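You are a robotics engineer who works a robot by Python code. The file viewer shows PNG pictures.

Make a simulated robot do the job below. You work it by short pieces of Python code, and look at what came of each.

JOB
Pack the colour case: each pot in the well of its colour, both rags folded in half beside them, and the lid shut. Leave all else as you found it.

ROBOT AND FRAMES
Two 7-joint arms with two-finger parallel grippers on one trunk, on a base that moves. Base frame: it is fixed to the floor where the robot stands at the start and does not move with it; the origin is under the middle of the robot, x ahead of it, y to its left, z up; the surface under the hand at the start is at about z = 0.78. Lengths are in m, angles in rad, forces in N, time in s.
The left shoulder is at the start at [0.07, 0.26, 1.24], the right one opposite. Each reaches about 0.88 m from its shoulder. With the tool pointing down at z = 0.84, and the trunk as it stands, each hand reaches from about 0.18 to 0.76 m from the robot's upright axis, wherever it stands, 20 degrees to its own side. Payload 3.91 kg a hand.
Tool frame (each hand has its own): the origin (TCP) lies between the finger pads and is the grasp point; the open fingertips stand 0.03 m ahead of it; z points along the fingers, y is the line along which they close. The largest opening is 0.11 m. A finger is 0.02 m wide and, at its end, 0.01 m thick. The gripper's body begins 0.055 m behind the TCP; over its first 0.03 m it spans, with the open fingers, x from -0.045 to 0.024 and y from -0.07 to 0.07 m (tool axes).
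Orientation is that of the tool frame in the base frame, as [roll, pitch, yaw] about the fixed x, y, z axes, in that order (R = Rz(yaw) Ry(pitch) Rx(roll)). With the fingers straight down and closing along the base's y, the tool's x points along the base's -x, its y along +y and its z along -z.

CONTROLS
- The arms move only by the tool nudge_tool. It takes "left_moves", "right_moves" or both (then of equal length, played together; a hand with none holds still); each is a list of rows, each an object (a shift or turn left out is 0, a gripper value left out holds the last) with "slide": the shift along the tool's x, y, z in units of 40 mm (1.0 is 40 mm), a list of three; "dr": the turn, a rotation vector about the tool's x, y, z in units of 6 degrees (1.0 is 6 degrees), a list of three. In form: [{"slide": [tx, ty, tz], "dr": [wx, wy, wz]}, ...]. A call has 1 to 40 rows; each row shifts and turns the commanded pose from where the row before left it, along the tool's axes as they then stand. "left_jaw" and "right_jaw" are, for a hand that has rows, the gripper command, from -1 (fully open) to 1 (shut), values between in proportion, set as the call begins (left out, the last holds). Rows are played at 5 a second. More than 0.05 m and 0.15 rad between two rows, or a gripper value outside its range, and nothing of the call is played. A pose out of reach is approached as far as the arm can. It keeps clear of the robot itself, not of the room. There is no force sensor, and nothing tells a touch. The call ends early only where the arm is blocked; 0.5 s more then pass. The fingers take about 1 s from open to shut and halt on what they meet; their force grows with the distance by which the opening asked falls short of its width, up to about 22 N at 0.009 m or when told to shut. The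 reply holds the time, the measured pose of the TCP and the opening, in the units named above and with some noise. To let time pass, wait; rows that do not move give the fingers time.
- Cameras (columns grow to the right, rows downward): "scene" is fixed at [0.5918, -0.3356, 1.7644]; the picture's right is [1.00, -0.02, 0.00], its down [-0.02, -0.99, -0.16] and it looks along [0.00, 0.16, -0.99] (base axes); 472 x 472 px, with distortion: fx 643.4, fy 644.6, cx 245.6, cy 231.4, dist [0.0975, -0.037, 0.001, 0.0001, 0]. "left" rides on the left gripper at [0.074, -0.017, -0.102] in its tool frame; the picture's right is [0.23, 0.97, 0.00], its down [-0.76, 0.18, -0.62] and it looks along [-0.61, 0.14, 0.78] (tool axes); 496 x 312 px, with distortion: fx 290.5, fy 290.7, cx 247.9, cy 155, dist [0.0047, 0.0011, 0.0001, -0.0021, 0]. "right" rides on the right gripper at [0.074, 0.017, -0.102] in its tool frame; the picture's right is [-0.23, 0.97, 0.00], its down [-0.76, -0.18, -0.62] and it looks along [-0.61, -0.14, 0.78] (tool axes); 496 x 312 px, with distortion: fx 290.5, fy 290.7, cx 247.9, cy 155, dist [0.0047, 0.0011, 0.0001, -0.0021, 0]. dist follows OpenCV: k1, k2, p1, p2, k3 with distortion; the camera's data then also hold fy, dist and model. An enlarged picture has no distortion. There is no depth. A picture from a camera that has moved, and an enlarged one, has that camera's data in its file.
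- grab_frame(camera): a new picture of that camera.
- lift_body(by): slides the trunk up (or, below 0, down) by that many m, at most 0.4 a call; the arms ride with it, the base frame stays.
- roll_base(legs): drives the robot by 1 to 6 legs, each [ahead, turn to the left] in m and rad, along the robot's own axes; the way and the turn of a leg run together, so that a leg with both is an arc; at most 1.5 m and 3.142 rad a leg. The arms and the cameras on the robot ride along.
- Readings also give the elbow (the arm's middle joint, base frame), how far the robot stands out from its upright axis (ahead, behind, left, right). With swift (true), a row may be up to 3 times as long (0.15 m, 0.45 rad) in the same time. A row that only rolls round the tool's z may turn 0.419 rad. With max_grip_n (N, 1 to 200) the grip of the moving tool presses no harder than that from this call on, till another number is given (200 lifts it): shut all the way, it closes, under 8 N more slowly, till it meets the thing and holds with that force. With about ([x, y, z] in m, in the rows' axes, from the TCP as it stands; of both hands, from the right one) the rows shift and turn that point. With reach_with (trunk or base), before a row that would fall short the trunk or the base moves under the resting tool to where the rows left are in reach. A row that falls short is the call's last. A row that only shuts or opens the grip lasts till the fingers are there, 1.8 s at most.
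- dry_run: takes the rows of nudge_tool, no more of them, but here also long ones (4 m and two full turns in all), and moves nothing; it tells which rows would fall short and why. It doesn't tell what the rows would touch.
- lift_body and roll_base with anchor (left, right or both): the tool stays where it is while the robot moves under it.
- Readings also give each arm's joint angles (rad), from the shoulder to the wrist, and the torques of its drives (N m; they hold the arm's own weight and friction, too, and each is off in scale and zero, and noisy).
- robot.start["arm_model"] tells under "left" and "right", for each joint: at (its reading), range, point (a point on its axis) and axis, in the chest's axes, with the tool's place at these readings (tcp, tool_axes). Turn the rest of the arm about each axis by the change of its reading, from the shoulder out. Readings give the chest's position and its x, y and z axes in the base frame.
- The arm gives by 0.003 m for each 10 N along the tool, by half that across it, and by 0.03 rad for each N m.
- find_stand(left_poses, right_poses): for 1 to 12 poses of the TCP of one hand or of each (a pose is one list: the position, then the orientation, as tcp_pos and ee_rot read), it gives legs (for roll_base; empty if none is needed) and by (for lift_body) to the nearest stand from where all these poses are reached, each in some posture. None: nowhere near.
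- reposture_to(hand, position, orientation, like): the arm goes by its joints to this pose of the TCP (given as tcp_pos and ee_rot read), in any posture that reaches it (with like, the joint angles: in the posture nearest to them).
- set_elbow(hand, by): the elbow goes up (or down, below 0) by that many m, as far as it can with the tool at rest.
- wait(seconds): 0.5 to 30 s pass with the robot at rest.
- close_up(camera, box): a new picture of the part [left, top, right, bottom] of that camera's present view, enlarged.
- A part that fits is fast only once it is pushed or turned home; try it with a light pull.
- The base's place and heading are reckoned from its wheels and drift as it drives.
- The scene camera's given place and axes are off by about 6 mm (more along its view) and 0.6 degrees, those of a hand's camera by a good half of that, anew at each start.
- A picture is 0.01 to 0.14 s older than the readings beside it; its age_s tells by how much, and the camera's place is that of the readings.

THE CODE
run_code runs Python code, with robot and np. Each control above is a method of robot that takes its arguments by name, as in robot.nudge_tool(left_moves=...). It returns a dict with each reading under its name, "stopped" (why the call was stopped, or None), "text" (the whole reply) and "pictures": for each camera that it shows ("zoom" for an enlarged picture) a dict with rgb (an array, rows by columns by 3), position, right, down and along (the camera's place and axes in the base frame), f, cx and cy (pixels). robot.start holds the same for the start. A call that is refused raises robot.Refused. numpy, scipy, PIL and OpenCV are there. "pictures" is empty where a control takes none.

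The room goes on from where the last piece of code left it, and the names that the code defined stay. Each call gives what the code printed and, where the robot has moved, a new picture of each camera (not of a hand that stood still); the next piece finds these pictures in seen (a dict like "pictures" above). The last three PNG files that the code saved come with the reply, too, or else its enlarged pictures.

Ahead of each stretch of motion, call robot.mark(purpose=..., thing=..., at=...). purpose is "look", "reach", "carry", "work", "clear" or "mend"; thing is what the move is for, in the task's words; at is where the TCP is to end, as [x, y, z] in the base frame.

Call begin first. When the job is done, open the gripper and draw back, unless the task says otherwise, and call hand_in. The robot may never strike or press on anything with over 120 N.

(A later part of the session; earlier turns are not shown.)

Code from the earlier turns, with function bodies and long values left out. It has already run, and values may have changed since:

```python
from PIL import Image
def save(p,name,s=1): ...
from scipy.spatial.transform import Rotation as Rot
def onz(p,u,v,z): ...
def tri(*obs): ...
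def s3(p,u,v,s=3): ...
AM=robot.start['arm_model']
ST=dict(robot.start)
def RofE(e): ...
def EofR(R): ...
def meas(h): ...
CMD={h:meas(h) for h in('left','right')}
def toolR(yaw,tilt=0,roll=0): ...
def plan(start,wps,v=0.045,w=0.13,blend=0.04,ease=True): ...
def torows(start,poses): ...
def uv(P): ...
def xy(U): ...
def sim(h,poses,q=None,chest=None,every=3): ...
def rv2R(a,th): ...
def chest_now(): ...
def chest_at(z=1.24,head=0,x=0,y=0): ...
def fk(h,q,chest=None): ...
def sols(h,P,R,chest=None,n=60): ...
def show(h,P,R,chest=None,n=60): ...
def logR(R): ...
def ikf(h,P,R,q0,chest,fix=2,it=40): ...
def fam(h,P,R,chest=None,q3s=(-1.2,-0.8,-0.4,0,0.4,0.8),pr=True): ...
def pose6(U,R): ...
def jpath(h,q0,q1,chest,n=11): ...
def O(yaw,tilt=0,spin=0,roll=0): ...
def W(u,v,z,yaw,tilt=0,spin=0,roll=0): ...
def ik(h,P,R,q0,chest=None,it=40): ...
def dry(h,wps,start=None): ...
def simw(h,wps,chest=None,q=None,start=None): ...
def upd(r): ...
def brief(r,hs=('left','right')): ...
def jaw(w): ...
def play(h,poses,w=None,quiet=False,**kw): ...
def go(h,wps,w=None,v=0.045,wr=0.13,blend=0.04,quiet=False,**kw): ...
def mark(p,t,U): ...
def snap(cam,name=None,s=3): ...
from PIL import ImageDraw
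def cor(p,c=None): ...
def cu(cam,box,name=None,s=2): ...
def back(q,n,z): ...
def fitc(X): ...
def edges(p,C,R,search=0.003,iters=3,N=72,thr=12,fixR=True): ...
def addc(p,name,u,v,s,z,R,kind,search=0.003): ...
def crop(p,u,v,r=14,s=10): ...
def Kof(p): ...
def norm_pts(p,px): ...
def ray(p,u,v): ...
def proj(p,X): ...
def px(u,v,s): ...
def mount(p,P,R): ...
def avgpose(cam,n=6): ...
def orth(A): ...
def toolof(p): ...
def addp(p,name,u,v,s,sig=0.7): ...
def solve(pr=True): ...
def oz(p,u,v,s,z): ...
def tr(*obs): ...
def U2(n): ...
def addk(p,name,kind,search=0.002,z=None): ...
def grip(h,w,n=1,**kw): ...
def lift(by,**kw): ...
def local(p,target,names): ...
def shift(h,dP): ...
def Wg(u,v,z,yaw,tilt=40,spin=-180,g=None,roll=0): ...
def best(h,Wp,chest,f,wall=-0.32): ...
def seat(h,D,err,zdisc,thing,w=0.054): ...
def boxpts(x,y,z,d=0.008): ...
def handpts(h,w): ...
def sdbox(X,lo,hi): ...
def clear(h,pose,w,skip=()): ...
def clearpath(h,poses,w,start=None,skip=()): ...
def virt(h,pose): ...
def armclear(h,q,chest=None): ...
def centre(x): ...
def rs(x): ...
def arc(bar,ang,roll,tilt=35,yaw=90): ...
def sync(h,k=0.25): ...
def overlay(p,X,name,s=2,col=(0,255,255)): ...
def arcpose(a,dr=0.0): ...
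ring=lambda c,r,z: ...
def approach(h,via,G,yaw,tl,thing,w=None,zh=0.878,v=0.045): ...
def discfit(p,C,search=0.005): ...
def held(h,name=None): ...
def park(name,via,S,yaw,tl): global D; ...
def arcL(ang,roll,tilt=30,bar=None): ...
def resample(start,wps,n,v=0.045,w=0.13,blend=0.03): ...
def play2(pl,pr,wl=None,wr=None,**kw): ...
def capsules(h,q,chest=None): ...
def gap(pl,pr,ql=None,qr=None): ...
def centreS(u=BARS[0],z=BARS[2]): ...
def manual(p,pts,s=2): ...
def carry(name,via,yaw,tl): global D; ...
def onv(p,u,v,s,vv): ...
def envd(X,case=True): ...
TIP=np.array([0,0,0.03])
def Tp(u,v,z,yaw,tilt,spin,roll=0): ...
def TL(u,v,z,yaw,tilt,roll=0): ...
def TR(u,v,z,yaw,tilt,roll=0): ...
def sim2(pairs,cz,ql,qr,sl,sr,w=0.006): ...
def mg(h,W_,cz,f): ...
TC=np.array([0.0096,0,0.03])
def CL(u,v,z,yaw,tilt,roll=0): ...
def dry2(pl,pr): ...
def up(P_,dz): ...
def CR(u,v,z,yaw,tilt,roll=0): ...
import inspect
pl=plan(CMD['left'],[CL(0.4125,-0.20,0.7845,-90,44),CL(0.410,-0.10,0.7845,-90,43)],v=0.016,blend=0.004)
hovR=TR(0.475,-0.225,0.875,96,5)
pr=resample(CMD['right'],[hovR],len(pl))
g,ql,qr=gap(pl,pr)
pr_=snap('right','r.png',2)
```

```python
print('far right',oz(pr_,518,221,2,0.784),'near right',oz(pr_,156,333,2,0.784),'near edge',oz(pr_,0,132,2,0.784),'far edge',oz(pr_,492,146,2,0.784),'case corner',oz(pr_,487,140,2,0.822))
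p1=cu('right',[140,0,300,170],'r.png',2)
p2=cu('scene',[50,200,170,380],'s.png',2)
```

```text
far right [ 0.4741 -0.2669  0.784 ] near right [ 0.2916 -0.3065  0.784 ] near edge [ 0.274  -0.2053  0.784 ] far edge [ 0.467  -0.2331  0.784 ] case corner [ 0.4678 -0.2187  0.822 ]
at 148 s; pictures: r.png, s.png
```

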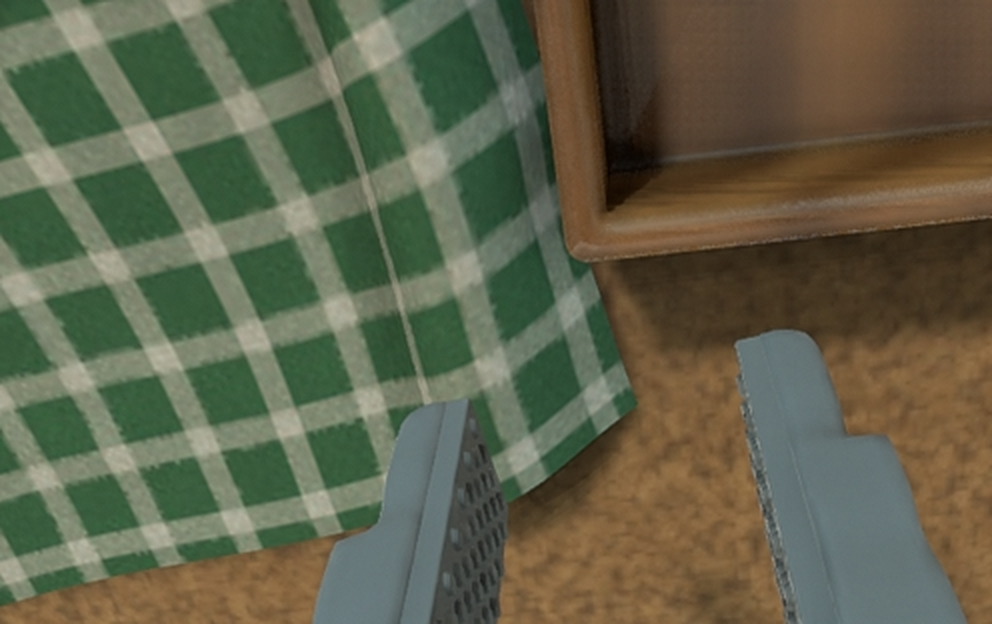

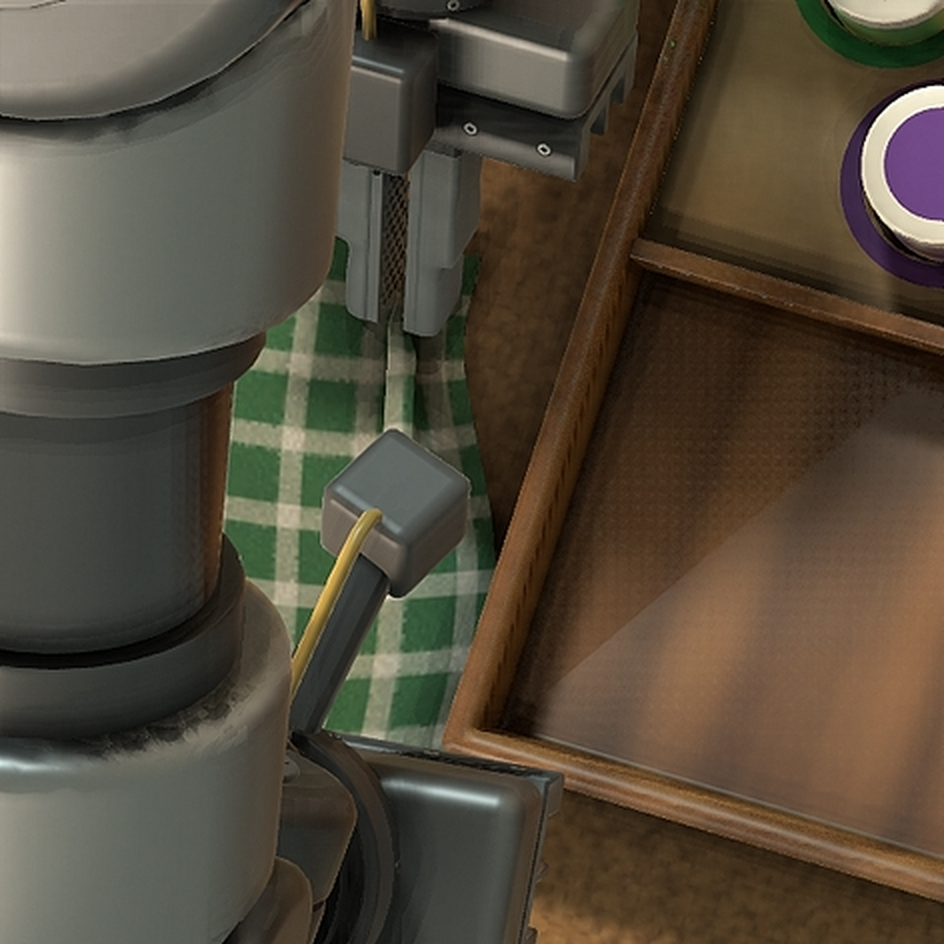

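```python
Rg1=pr_
sync('right'); sync('left')
h2=TR(0.447,-0.261,0.812,102,3)
ps=plan(CMD['right'],[TR(0.452,-0.256,0.845,101,3),h2],v=0.025)
print(dry('right',ps),clearpath('right',ps,0.036))
g,ql,qr=gap([CMD['left']]*len(ps),ps); print(g,armclear('right',qr))
mark('reach','green rag',[0.447,-0.262,0.809])
play('right',ps)
Rg2=snap('right','r.png',3)
```

```text
every row is in reach {'lid': (197, 'body', 0), 'back': (301, 'body', 0), 'right': (63, 'wrist', 4), 'table': (28, 'tip', 4), 'case': (23, 'tip', 3), 'pots': (175, 'tip', 0), 'shelf': (24, 'wrist', 4)}
[0.1  0.1  0.1  0.09 0.09] {'lid': (236, 'j5'), 'back': (286, 'elbow'), 'right': (61, 'j5'), 'table': (197, 'j6'), 'case': (164, 'j6'), 'pots': (255, 'j6'), 'shelf': (37, 'j6')}
stopped: None t 149.4 chest [-0.0004, 0.0005, 1.2063]
right uv [ 0.4464 -0.2624  0.8412] dP(mm) [-1.   0.1 -0.8] dR(deg) [ 0.11 -0.36 -0.3 ] w 0.0357 
   q [1.67, -0.157, 2.171, 2.257, 1.094, -0.264, -1.908] elbow [ 0.496 -0.08   1.225] tq [19.95, -0.81, -4.4, -0.11, 0.03, -0.12, 0.09]
at 150 s; pictures: scene, right, r.png
```

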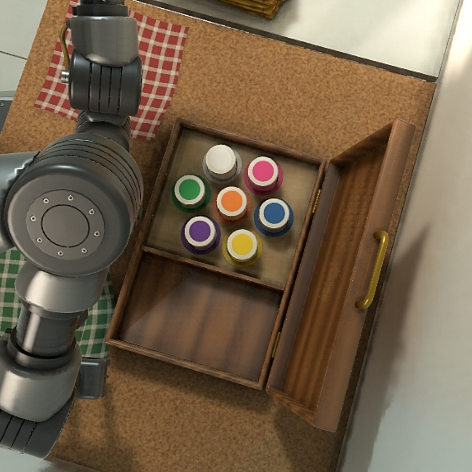

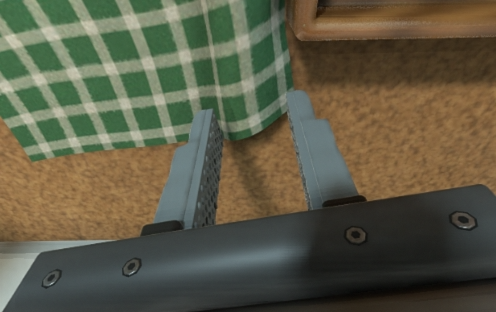

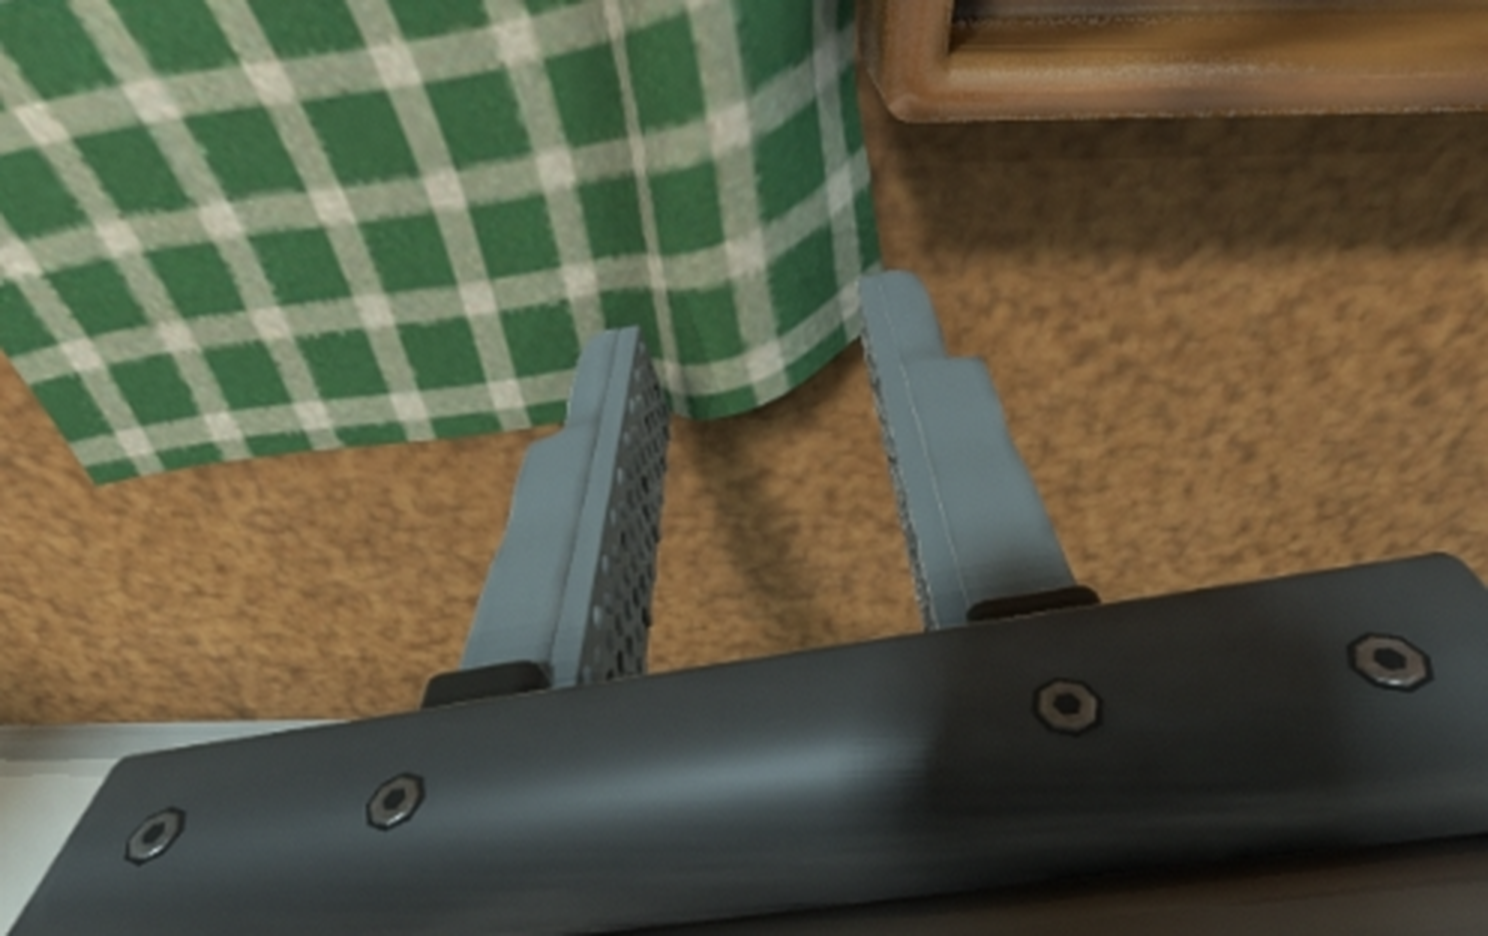

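```python
for a,b in [((523,452),(764,362)),((492,368),(742,255)),((464,268),(728,130)),((572,305),(841,195)),((428,402),(668,365)),((372,402),(579,283)),((316,505),(507,395))]:
    print(tr((p1,*a,2),(Rg2,*b,3)))
print(tr((Rg1,156,333,2),(Rg2,97,486,3)))
for z in (0.783,0.79,0.80): print(z,oz(Rg2,764,362,3,z),oz(Rg2,841,195,3,z),oz(Rg2,880,262,3,z),oz(Rg2,507,395,3,z),oz(Rg2,579,283,3,z))
tg=TR(0.447,-0.261,0.783,102,3)
X=[tg[0]+tg[1]@np.array([a,b,0.03]) for a in (-.01,.01) for b in (-.028,-.018,.018,.028)]
overlay(Rg2,np.array(X),'o.png',3)
```

```text
(array([ 0.4481, -0.2661,  0.8048]), [0.0005, 0.0005])
(array([ 0.4445, -0.2467,  0.802 ]), [0.0003, 0.0003])
(array([ 0.4426, -0.2255,  0.8008]), [0.0007, 0.0007])
(array([ 0.4624, -0.2396,  0.7906]), [0.0009, 0.0009])
(array([ 0.4399, -0.2309,  0.8614]), [0.0052, 0.0052])
(array([ 0.4108, -0.2605,  0.7807]), [0.0002, 0.0002])
(array([ 0.3964, -0.2774,  0.7971]), [0.0003, 0.0003])
(array([ 0.2884, -0.3097,  0.7797]), [0.0006, 0.0006])
0.783 [ 0.4483 -0.2787  0.783 ] [ 0.4633 -0.2432  0.783 ] [ 0.4716 -0.2568  0.783 ] [ 0.392  -0.2855  0.783 ] [ 0.4113 -0.2597  0.783 ]
0.79 [ 0.4482 -0.2748  0.79  ] [ 0.4626 -0.2408  0.79  ] [ 0.4705 -0.2538  0.79  ] [ 0.3943 -0.2813  0.79  ] [ 0.4128 -0.2567  0.79  ]
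0.8 [ 0.4481 -0.2693  0.8   ] [ 0.4616 -0.2375  0.8   ] [ 0.469  -0.2497  0.8   ] [ 0.3976 -0.2754  0.8   ] [ 0.4149 -0.2524  0.8   ]
at 150 s; pictures: o.png
```

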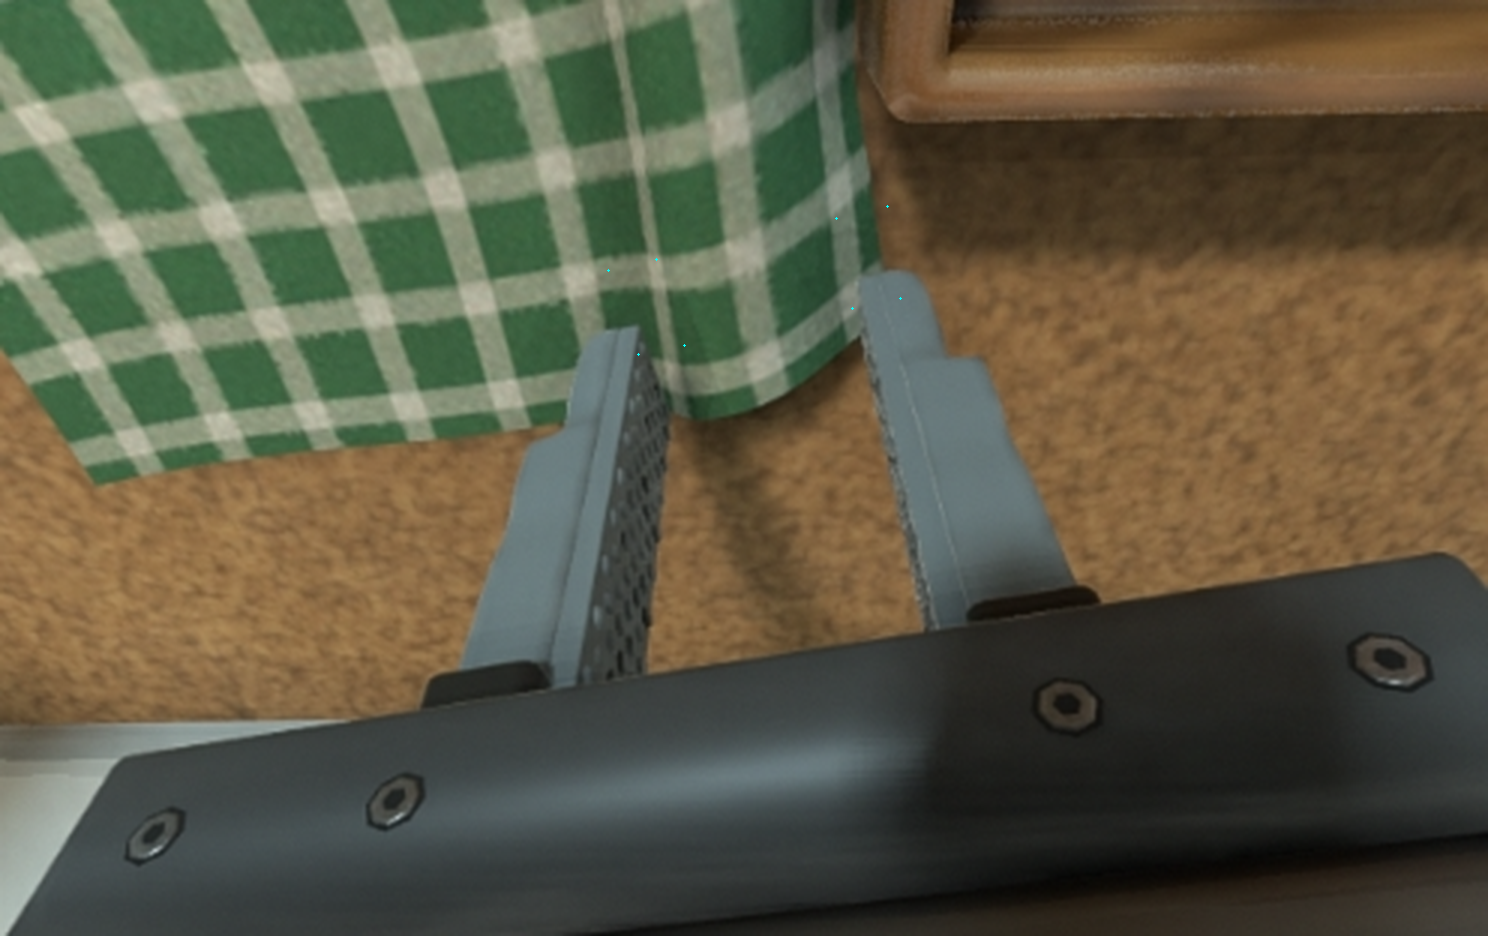

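```python
tg=TR(0.4458,-0.2615,0.7865,102,3)
go('right',[tg],v=0.014)
p1=cu('right',[170,40,340,160],'r.png',1)
grip('right',0)
p2=cu('right',[170,40,340,160],'r2.png',2)
```

```text
stopped: None t 150.5 chest [-0.0005, 0.0004, 1.2064]
right uv [ 0.446  -0.262   0.8157] dP(mm) [-0.1  1.  -0.8] dR(deg) [ 0.11 -0.36 -0.3 ] w 0.0357 
   q [1.606, -0.154, 2.197, 2.213, 1.087, -0.316, -1.873] elbow [ 0.497 -0.085  1.204] tq [20.22, -1.25, -4.49, 0.21, 0.04, -0.12, 0.06]
stopped: None t 151.9 chest [-0.0004, 0.0005, 1.2064]
right uv [ 0.446  -0.2623  0.8158] dP(mm) [-0.1  0.7 -0.7] dR(deg) [ 0.15 -0.24  0.11] w 0.0025 
   q [1.606, -0.154, 2.197, 2.213, 1.087, -0.314, -1.881] elbow [ 0.497 -0.081  1.2  ] tq [20.84, -0.33, -4.57, 0.23, 0.14, -0.12, 0.01]
at 152 s; pictures: scene, right, r.png, r2.png
```

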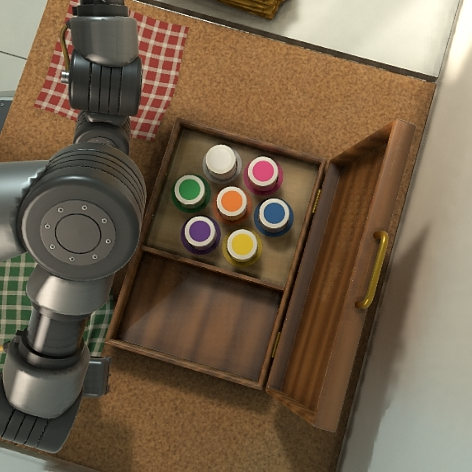

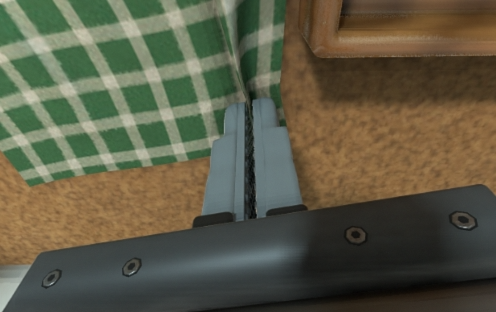

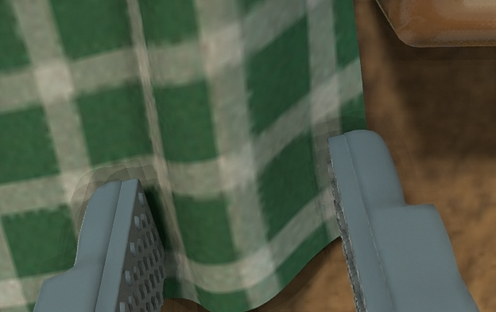

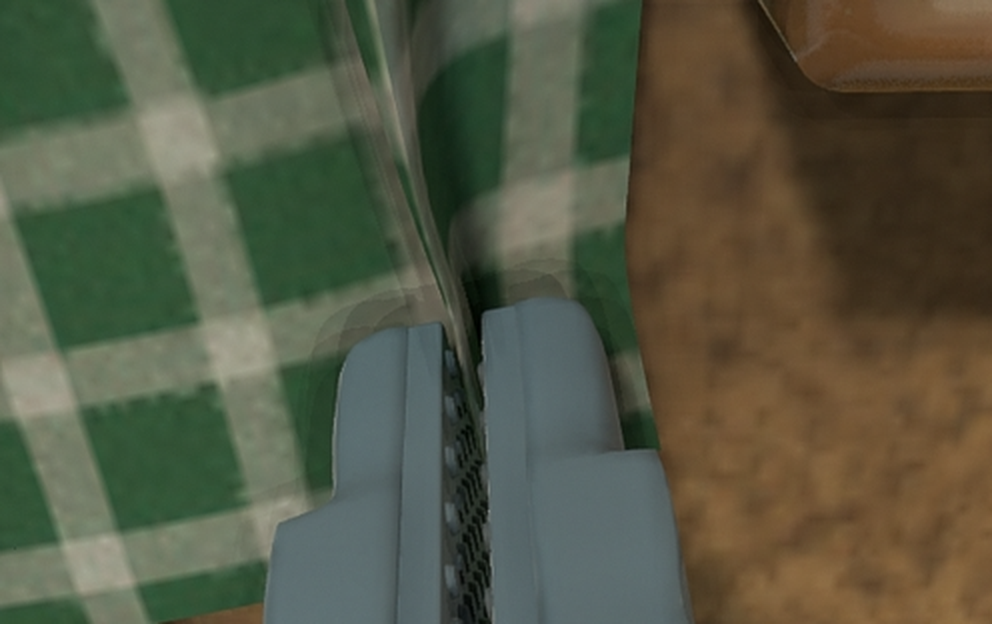

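```python
sync('left'); sync('right')
cl=uv(CMD['left'][0]+CMD['left'][1]@TC); cr=uv(CMD['right'][0]+CMD['right'][1]@TIP); print(cl,cr,np.linalg.norm(cl-cr))
SP=0.1655
def bar(k):
    "k: centre u,v,z, psi, left yaw off, left tilt, left roll, right tilt, right roll"
    u,v,z,psi,lo,lt,lr,rt,rr=k; d=np.array([-np.sin(np.radians(psi)),np.cos(np.radians(psi))])*SP/2
    return CL(u+d[0],v+d[1],z-0.001,psi-90+lo,lt,lr),TR(u-d[0],v-d[1],z+0.001,psi+90,rt,rr)
def barpath(keys,v=0.035,w=0.12,ease=True,sm=True):
    K=np.array(keys,float); seg=[]
    for a,b in zip(K[:-1],K[1:]):
        A,B=bar(a),bar(b); seg.append(max(max(np.linalg.norm(x[0]-y[0])/v,Rot.from_matrix(x[1].T@y[1]).magnitude()/w) for x,y in zip(A,B)))
    T=np.r_[0,np.cumsum(seg)]; n=int(np.ceil(T[-1]+1)); st=np.ones(n)
    if n>=3: st[0]=st[-1]=.5
    ts=np.cumsum(st)/st.sum()*T[-1]
    from scipy.interpolate import PchipInterpolator
    f=PchipInterpolator(T,K) if sm and len(K)>2 else (lambda t:np.array([np.interp(t,T,K[:,j]) for j in range(K.shape[1])]))
    ps=[bar(f(min(t,T[-1]))) for t in ts]
    return [p[0] for p in ps],[p[1] for p in ps]
c=(cl+cr)/2; psi0=np.degrees(np.arctan2(cr[0]-cl[0],cl[1]-cr[1])); print(c,psi0)
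k0=[c[0],c[1],c[2]+0.11,psi0,-psi0,43,0,3,0]
keys=[k0,[0.432,-0.162,0.96,15,-6,43,-6,3,0],[0.495,-0.135,1.0,42,0,42,-20,1,-8],[0.5865,-0.098,0.985,90,0,40,-40,-4,-12]]
pl,pr=barpath(keys); print(len(pl))
print(clearpath('right',[up(CMD['right'],d) for d in np.linspace(0.01,0.11,8)],0.003))
ql=np.array(ST['left_joint angles']); qr=np.array(ST['right_joint angles']); cz=ST['chest position'][2]+0.11
ks2=keys[1:]+[[0.5865,-0.098,0.94,90,0,40,-40,-4,-12],[0.5865,-0.187,0.86,90,0,40,-40,-4,-5],[0.5865,-0.145,0.815,90,0,40,-35,-4,0]]
out=sim2([bar(k) for k in ks2],cz,ql,qr,up(CMD['left'],0.11),up(CMD['right'],0.11))
```

```text
[ 0.4099 -0.0999  0.7826] [ 0.4454 -0.2608  0.786 ] 0.1647898929386215
[ 0.4277 -0.1804  0.7843] 12.43307662052032
16
{'lid': (208, 'body', 0), 'back': (324, 'body', 0), 'right': (63, 'wrist', 0), 'table': (7, 'tip', 0), 'case': (29, 'finger', 0), 'pots': (165, 'cam', 0), 'shelf': (16, 'body', 4)}
L [ 1.41 -0.05 -1.87  1.68 -0.54 -0.06  1.52] e0.000 ('case', (141, 'tip')) 
   R [ 1.77 -0.23  2.13  2.31  1.1  -0.16 -1.93] e0.000 ('shelf', (38, 'body')) gap 0.077
L [ 1.39  0.01 -1.73  1.8  -0.63 -0.35  2.11] e0.000 ('case', (172, 'tip')) 
   R [ 1.87 -0.31  2.11  2.08  1.13 -0.06 -2.14] e0.000 ('right', (113, 'j5')) gap 0.076
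L [ 1.14 -0.08 -1.64  1.7  -0.51 -0.91  2.59] e0.000 ('pots', (144, 'tip')) 
   R [ 1.78 -0.27  2.16  1.46  1.18  0.07 -2.43] e0.000 ('lid', (48, 'body')) gap 0.071
L [ 1.1  -0.08 -1.76  1.62 -0.3  -0.87  2.47] e0.000 ('pots', (103, 'tip')) 
   R [ 1.69 -0.26  2.18  1.41  1.13  0.02 -2.42] e0.000 ('lid', (38, 'body')) gap 0.081
L [ 0.95 -0.34 -1.93  1.18 -0.08 -0.73  2.36] e0.000 ('case', (36, 'tip')) 
   R [ 1.52 -0.14  2.15  1.31  1.01 -0.01 -2.47] e0.000 ('lid', (24, 'body')) gap 0.075
L [ 0.94 -0.29 -2.    1.16 -0.06 -0.72  2.34] e0.000 ('case', (2, 'finger')) 
   R [ 1.44 -0.23  2.18  1.19  0.87  0.05 -2.3 ] e0.000 ('lid', (14, 'body')) gap 0.067
at 152 s; pictures: none, as the robot has not moved
```

```python
SP=0.165
k00=[c[0],c[1],c[2],psi0,-psi0,43,0,3,0]
k1=[0.425,-0.158,0.85,14,-8,43,-3,3,0]
pl,pr=barpath([k00,k1],v=0.025)
print(len(pl),clearpath('right',pr+[up(pr[-1],d) for d in np.linspace(0.01,0.11,8)],0.003),clearpath('left',pl,0.006))
mark('carry','green rag',[0.5865,-0.098,1.0])
play2(pl,pr)
r=lift(0.11)
pl_=snap('left','l.png',2); pr_=snap('right','r.png',2)
```

```text
4 {'lid': (208, 'body', 0), 'back': (323, 'body', 1), 'right': (65, 'wrist', 0), 'table': (8, 'tip', 0), 'case': (19, 'tip', 2), 'pots': (164, 'cam', 0), 'shelf': (24, 'wrist', 0)} {'lid': (236, 'body', 0), 'back': (366, 'wrist', 0), 'right': (287, 'tip', 0), 'table': (5, 'tip', 0), 'case': (18, 'body', 0), 'pots': (44, 'body', 0), 'shelf': (277, 'body', 1)}
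stopped: None t 153.2 chest [-0.0001, 0.0004, 1.2126]
left uv [ 0.4055 -0.0636  0.8785] dP(mm) [0.4 0.8 1.1] dR(deg) [-0.11  0.03  0.08] w 0.0059 
   q [1.419, -0.04, -1.895, 1.705, -0.52, -0.08, 1.454] elbow [0.358 0.339 1.145] tq [18.15, -0.85, 9.48, 1.3, 1.55, 0.48, 0.01]
right uv [ 0.4457 -0.238   0.8801] dP(mm) [ 0.4  1.6 -0.9] dR(deg) [-0.01 -0.04 -0.1 ] w 0.0025 
   q [1.752, -0.243, 2.14, 2.334, 1.11, -0.199, -1.93] elbow [ 0.478 -0.055  1.26 ] tq [19.91, -0.25, -4.29, -0.12, 0.09, -0.14, -0.02]
stopped: None t 155.2 chest [0.0011, 0.0001, 1.3188]
left uv [ 0.4065 -0.0636  0.9891] dP(mm) [1.4 0.8 1.7] dR(deg) [-0.16  0.02 -0.03] w 0.0059 
   q [1.429, -0.042, -1.895, 1.709, -0.518, -0.077, 1.461] elbow [0.355 0.338 1.256] tq [19.27, 0.33, 9.15, 1.8, 1.45, 0.44, 0.1]
right uv [ 0.4451 -0.2409  0.9899] dP(mm) [-0.2 -1.3 -1.1] dR(deg) [ 0.02 -0.15 -0.11] w 0.0025 
   q [1.77, -0.237, 2.147, 2.339, 1.098, -0.192, -1.936] elbow [ 0.481 -0.057  1.375] tq [21.05, -0.89, -4.74, -0.08, 0.13, 0.09, -0.01]
at 156 s; pictures: scene, right, left, l.png, r.png
```

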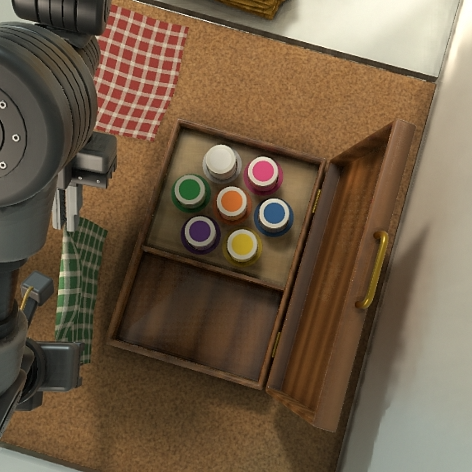

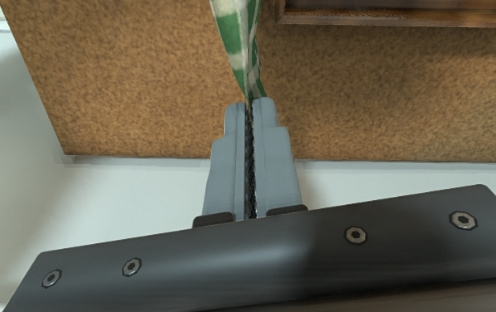

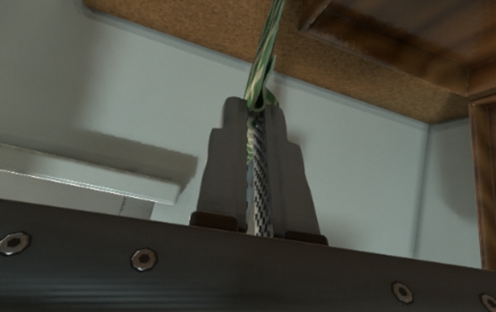

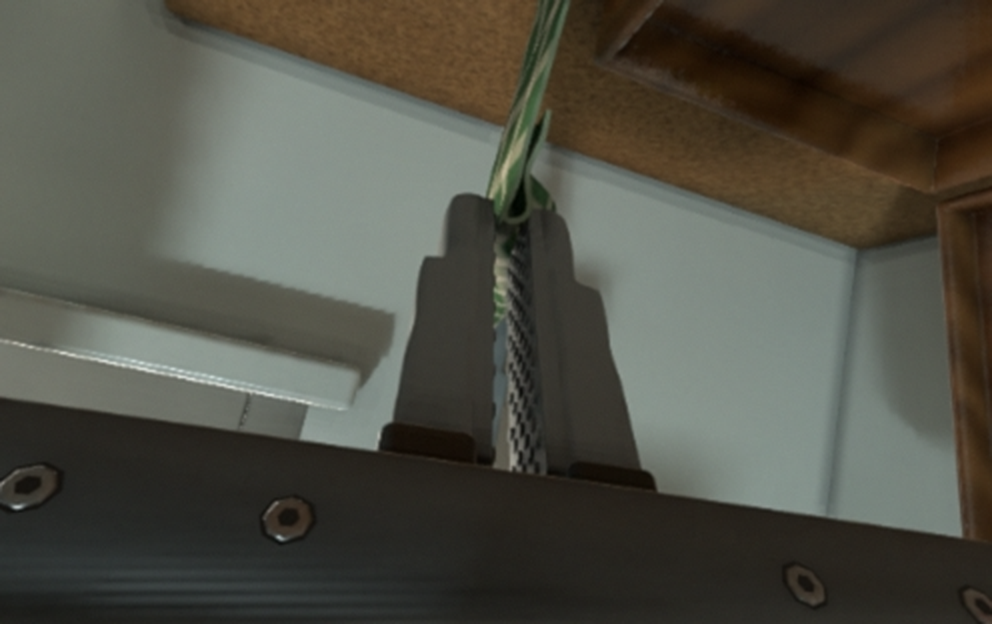

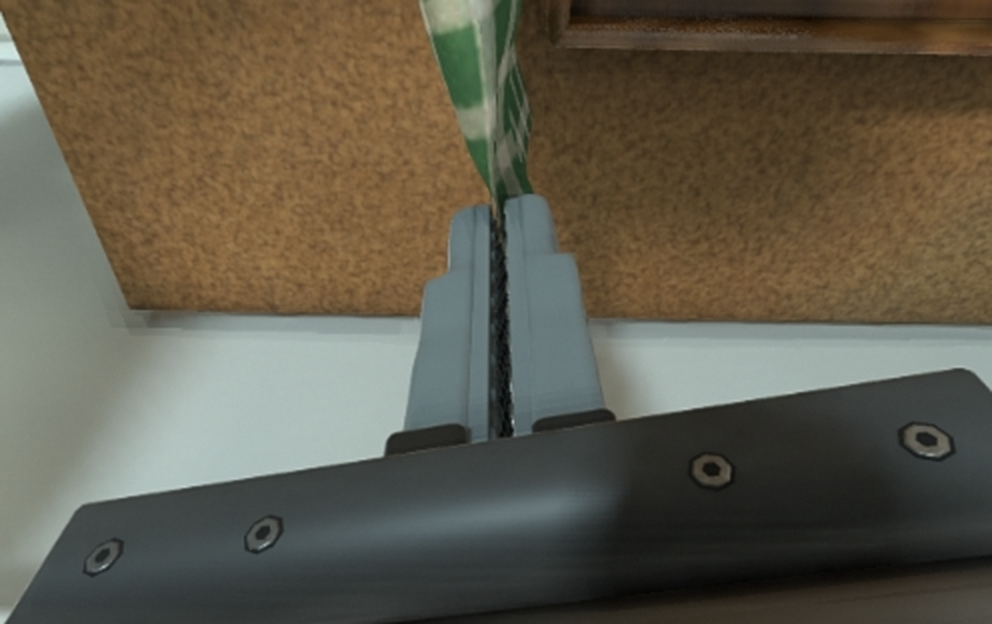

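```python
Sg=cu('scene',[15,200,175,380],'s.png',2)
p1=cu('left',[190,0,330,130],'l.png',2)
```

```text
at 157 s; pictures: s.png, l.png
```

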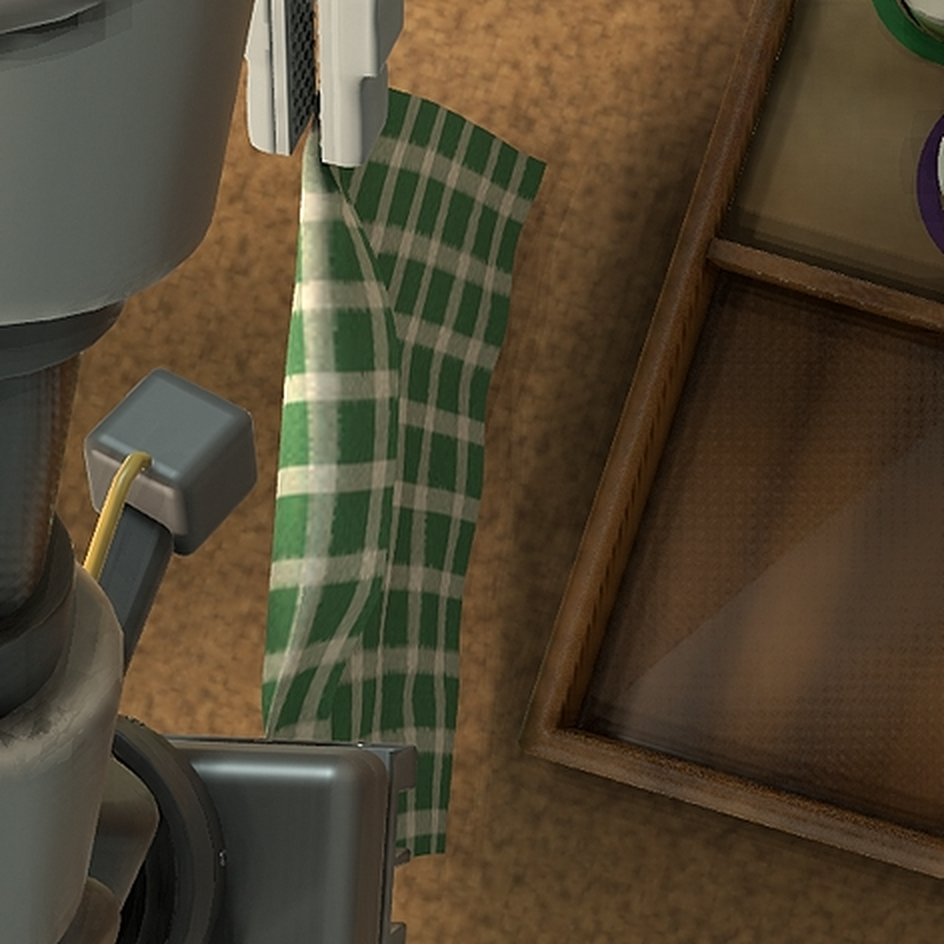

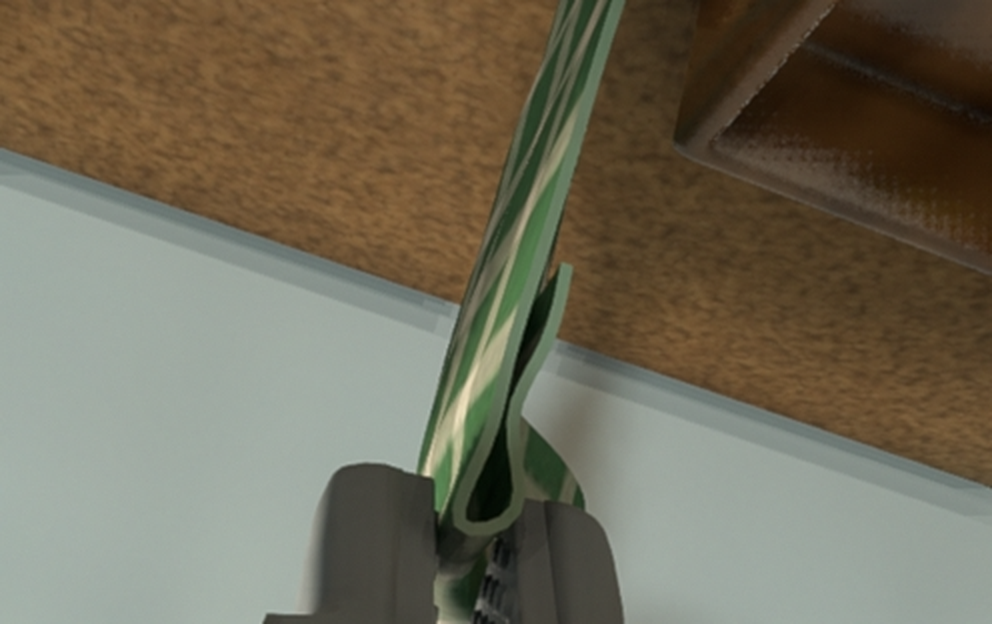

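```python
import time
def clothsim(traj,T,Lg,mu,crest=0.030,N=50,L=0.197,dt=1.25e-4,snaps=(),drag=3.0):
    "traj(t)->(x,z,ang,w) arrays of batch B; x toward free edge (+v); ang: finger direction from straight down toward +x; w<0.0065 pinned"
    ds=L/(N-1); x0,z0,a0,w0=traj(0.); B=len(x0); Lg=np.broadcast_to(Lg,(B,)); mu=np.broadcast_to(mu,(B,))[:,None]
    s=L-np.arange(N)*ds  # distance from the lip's edge
    ic=np.argmin(abs(s-crest)); d=(np.arange(N)-ic)*ds
    leg=0.018
    loc=np.stack([np.sign(d)*0.002,-(leg)+np.maximum(abs(d)-0.0005,0)],1)   # (lateral, along the fingers from the tip)
    pin=abs(d)<leg
    def frame(x,z,a): f=np.stack([np.sin(a),-np.cos(a)],1); n=np.stack([np.cos(a),np.sin(a)],1); return np.stack([x,z],1),f,n
    o,f,n=frame(x0,z0,a0*0); X=o[:,None]+loc[None,:,:1]*n[:,None]+loc[None,:,1:]*f[:,None]; V=np.zeros_like(X)
    kb=(9.81*Lg**3/ds/ds)[:,None]; ks=1.6e7; kc=3e5; out=[]; sn=list(snaps); po=None
    for it in range(int(T/dt)):
        t=it*dt
        if it%8==0:
            x,z,a,w=traj(t); a=a*min(1,t/0.3); o,f,n=frame(x,z,a); 
            x2,z2,a2,w2=traj(t+1e-3); vo=np.stack([x2-x,z2-z],1)/1e-3; vw=(w2-w)/2e-3
        else: o=o+vo*dt
        E=X[:,1:]-X[:,:-1]; l=np.hypot(E[...,0],E[...,1]); Tn=E/l[...,None]; dV=V[:,1:]-V[:,:-1]
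        fs=(ks*(l-ds)+300*(dV*Tn).sum(-1))[...,None]*Tn; F=np.zeros_like(X); F[:,:-1]+=fs; F[:,1:]-=fs
        Nn=np.stack([-Tn[...,1],Tn[...,0]],-1)
        th=np.arctan2((Tn[:,1:]*Nn[:,:-1]).sum(-1),(Tn[:,1:]*Tn[:,:-1]).sum(-1)); om=(dV*Nn).sum(-1)/l
        M=kb*(th+0.002*(om[:,1:]-om[:,:-1])); Q=np.zeros_like(l); Q[:,:-1]+=M; Q[:,1:]-=M
        fb=(Q/l)[...,None]*Nn; F[:,1:]+=fb; F[:,:-1]-=fb
        F[...,1]-=9.81; F-=drag*V
        fn=np.maximum(-X[...,1]*kc-np.where(X[...,1]<0,300*V[...,1],0),0); F[...,1]+=fn
        held=w<0.0065
        if not held.all():
            R_=X-o[:,None]; la=(R_*n[:,None]).sum(-1); al=(R_*f[:,None]).sum(-1)
            for sg in (-1,1):
                q=sg*la-w[:,None]/2; ins=(q>0)&(q<0.010)&(al<0)&~held[:,None]
                if ins.any():
                    pen=np.stack([q,0.010-q,-al],-1); k=pen.argmin(-1); p=pen.min(-1)*ins
                    nn=np.where((k==2)[...,None],f[:,None],np.where((k==0)[...,None],-sg*n[:,None],sg*n[:,None]))
                    vr=V-(vo+sg*vw[:,None]*n)[:,None]; vn=(vr*nn).sum(-1); fc=np.maximum(p*kc-300*vn*ins,0); vt=vr-vn[...,None]*nn; sp=np.hypot(vt[...,0],vt[...,1])+1e-9
                    F+=fc[...,None]*nn-(np.minimum(1.0*fc,0.5*sp/dt)/sp)[...,None]*vt
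        V+=F*dt
        V[...,0]-=np.clip(V[...,0],-mu*fn*dt,mu*fn*dt)
        X+=V*dt
        if held.any():
            Xp=o[:,None]+loc[None,:,:1]*n[:,None]+loc[None,:,1:]*f[:,None]; m=held[:,None]&pin[None]; X[m]=Xp[m]; V[m]=np.broadcast_to(vo[:,None],X.shape)[m]
        if sn and t>=sn[0]: sn.pop(0); out.append((X.copy(),o.copy(),f.copy(),n.copy(),w.copy()))
    out.append((X.copy(),o.copy(),f.copy(),n.copy(),w.copy())); return out
def mktraj(KS):
    KS=np.array(KS,float)  # B,K,5 (t,x,z,ang,w), same times
    ts=KS[0,:,0]
    def f(t):
        i=min(np.searchsorted(ts,t,'right')-1,len(ts)-2); s=min((t-ts[i])/(ts[i+1]-ts[i]),1); a=KS[:,i]*(1-s)+KS[:,i+1]*s
        return a[:,1],a[:,2],np.radians(a[:,3]),a[:,4]
    return f
def drawsim(out,labels,name,cols=4):
    B=len(labels); Wd,Hh,S=360,230,2000; im=Image.new('RGB',(Wd*cols,Hh*((B+cols-1)//cols)),'white'); d=ImageDraw.Draw(im)
    cs=[(200,200,200),(120,160,255),(0,170,0),(255,150,0),(255,0,0)][-len(out):]
    for b in range(B):
        ox,oy=(b%cols)*Wd+270,(b//cols)*Hh+215; P=lambda p:(ox+p[0]*S,oy-p[1]*S)
        d.line([P((-0.125,0)),P((0.04,0))],fill='black')
        for (X,o,f,n,w),c_ in zip(out,cs):
            d.line([P(p) for p in X[b] if p[1]<0.1],fill=c_,width=2)
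            if o[b,1]<0.07:
                for sg in(-1,1): d.polygon([P(o[b]+sg*n[b]*(w[b]/2+a)-f[b]*e) for a,e in((0,0),(.01,0),(.01,.03),(0,.03))],outline=c_)
        X=out[-1][0][b]; d.text((ox-260,oy-205),labels[b]+'\nfree %.0f lip %.0f apex %.0f hmax %.0f'%(X[0,0]*1e3,X[-1,0]*1e3,X[:,0].min()*1e3,X[:,1].max()*1e3),fill='black')
    im.save(name)
def keys_(xr,zr,ang,wo,xo,zo):
    return [(0,0.003,0.156,ang,0.004),(0.3,0.003,0.156,ang,0.004),(0.5,-0.018,0.142,ang,0.004),(1.2,-0.088,0.072,ang,0.004),(1.8,xr,zr,ang,0.004),(2.0,xr,zr,ang,0.004),(2.3,xr,zr,ang,wo),(2.5,xr,zr,ang,wo),(3.1,xo,zo,ang,wo),(3.5,xo,zo,ang,wo)]
KS=[];LB=[];LG=[];MU=[]
for Lg in(0.010,0.014):
  for ang in(0,-35):
    for xr,zr in((-0.05,0.02),(-0.055,0.035),(-0.065,0.048),(-0.04,0.035)):
        KS.append(keys_(xr,zr,ang,0.036,xr+0.02,0.09)); LB.append('Lg %g ang %g x %g z %g'%(Lg,ang,xr,zr)); LG.append(Lg); MU.append(0.7)
t0=time.time(); out=clothsim(mktraj(KS),3.5,np.array(LG),np.array(MU),snaps=(1.2,1.99,2.49)); print(time.time()-t0)
drawsim(out,LB,'sim.png')
```

```text
25.08287763595581
at 157 s; pictures: sim.png
```

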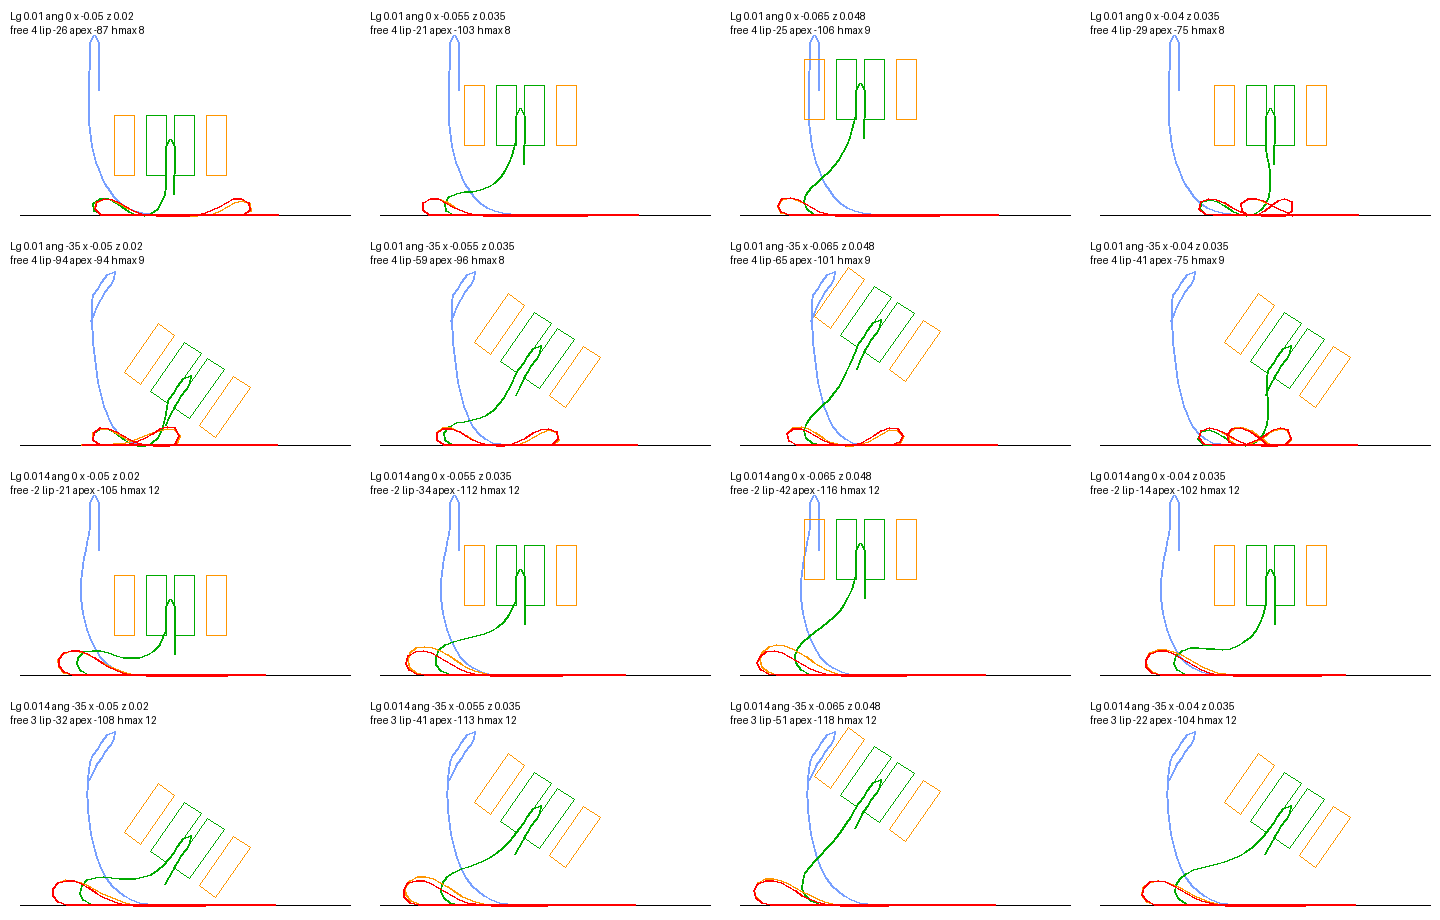

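```python
src=inspect.getsource(clothsim).replace("def clothsim(traj,T,Lg,mu,","def clothsim(traj,T,Lg,mu,side=1,").replace("loc=np.stack([np.sign(d)*0.002,","loc=np.stack([side*np.sign(d)*0.002,")
exec(src); CS=src
KS=[];LB=[];LG=[];MU=[]
for Lg in(0.010,0.014):
  for ang in(0,35):
    for xr,zr in((-0.05,0.02),(-0.05,0.035),(-0.03,0.02),(-0.03,0.035)):
        KS.append(keys_(xr,zr,ang,0.036,xr+0.02,0.09)); LB.append('MIRROR Lg %g ang %g x %g z %g'%(Lg,ang,xr,zr)); LG.append(Lg); MU.append(0.7)
out=clothsim(mktraj(KS),3.5,np.array(LG),np.array(MU),side=-1,snaps=(1.2,1.99,2.49))
drawsim(out,LB,'sim.png')
ql=np.array([0.94,-0.29,-2.,1.16,-0.06,-0.72,2.34]); lo,hi=np.array(AM['left']['range']).T
for cz in(1.26,1.32,1.38,1.43):
  for vv in (-0.11,-0.13):
    s=''
    for roll in(-35,-20,-10,0,10):
        P_=CL(0.504,vv,0.818,0,42,roll); q,e=ik('left',*P_,ql,chest_at(cz)); s+=' | %d: e%.3f q2 %.2f q5 %.2f c%d'%(roll,e,q[1],q[4],clear('left',P_,0.02)['case'][0])
    print(cz,vv,s)
```

```text
1.26 -0.11  | -35: e0.000 q2 -0.17 q5 -0.14 c1 | -20: e0.000 q2 -0.27 q5 -0.51 c8 | -10: e0.000 q2 -0.36 q5 -0.72 c9 | 0: e0.000 q2 -0.40 q5 -0.57 c10 | 10: e0.014 q2 -0.40 q5 -0.06 c11
1.26 -0.13  | -35: e0.000 q2 -0.22 q5 -0.16 c1 | -20: e0.000 q2 -0.33 q5 -0.51 c8 | -10: e0.000 q2 -0.40 q5 -0.64 c12 | 0: e0.006 q2 -0.40 q5 -0.01 c16 | 10: e0.030 q2 -0.40 q5 -0.13 c12
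1.32 -0.11  | -35: e0.000 q2 -0.21 q5 0.01 c1 | -20: e0.000 q2 -0.31 q5 -0.31 c8 | -10: e0.000 q2 -0.39 q5 -0.49 c9 | 0: e0.000 q2 -0.40 q5 -0.18 c10 | 10: e0.022 q2 -0.40 q5 0.17 c11
1.32 -0.13  | -35: e0.000 q2 -0.26 q5 -0.00 c1 | -20: e0.000 q2 -0.36 q5 -0.31 c8 | -10: e0.000 q2 -0.40 q5 -0.32 c12 | 0: e0.014 q2 -0.40 q5 -0.01 c16 | 10: e0.038 q2 -0.40 q5 0.24 c12
1.38 -0.11  | -35: e0.000 q2 -0.27 q5 0.12 c1 | -20: e0.000 q2 -0.37 q5 -0.15 c8 | -10: e0.000 q2 -0.40 q5 -0.18 c9 | 0: e0.015 q2 -0.40 q5 0.06 c10 | 10: e0.036 q2 -0.40 q5 0.31 c11
1.38 -0.13  | -35: e0.000 q2 -0.32 q5 0.10 c1 | -20: e0.000 q2 -0.40 q5 -0.12 c8 | -10: e0.006 q2 -0.40 q5 0.15 c12 | 0: e0.031 q2 -0.40 q5 0.06 c16 | 10: e0.053 q2 -0.40 q5 0.14 c12
1.43 -0.11  | -35: e0.000 q2 -0.35 q5 0.17 c1 | -20: e0.000 q2 -0.40 q5 0.03 c8 | -10: e0.014 q2 -0.40 q5 0.21 c9 | 0: e0.035 q2 -0.40 q5 0.21 c10 | 10: e0.057 q2 -0.40 q5 0.09 c11
1.43 -0.13  | -35: e0.000 q2 -0.40 q5 0.16 c1 | -20: e0.011 q2 -0.40 q5 0.19 c8 | -10: e0.031 q2 -0.40 q5 0.13 c12 | 0: e0.048 q2 -0.40 q5 0.21 c16 | 10: e0.075 q2 -0.40 q5 0.28 c12
at 157 s; pictures: sim.png
```

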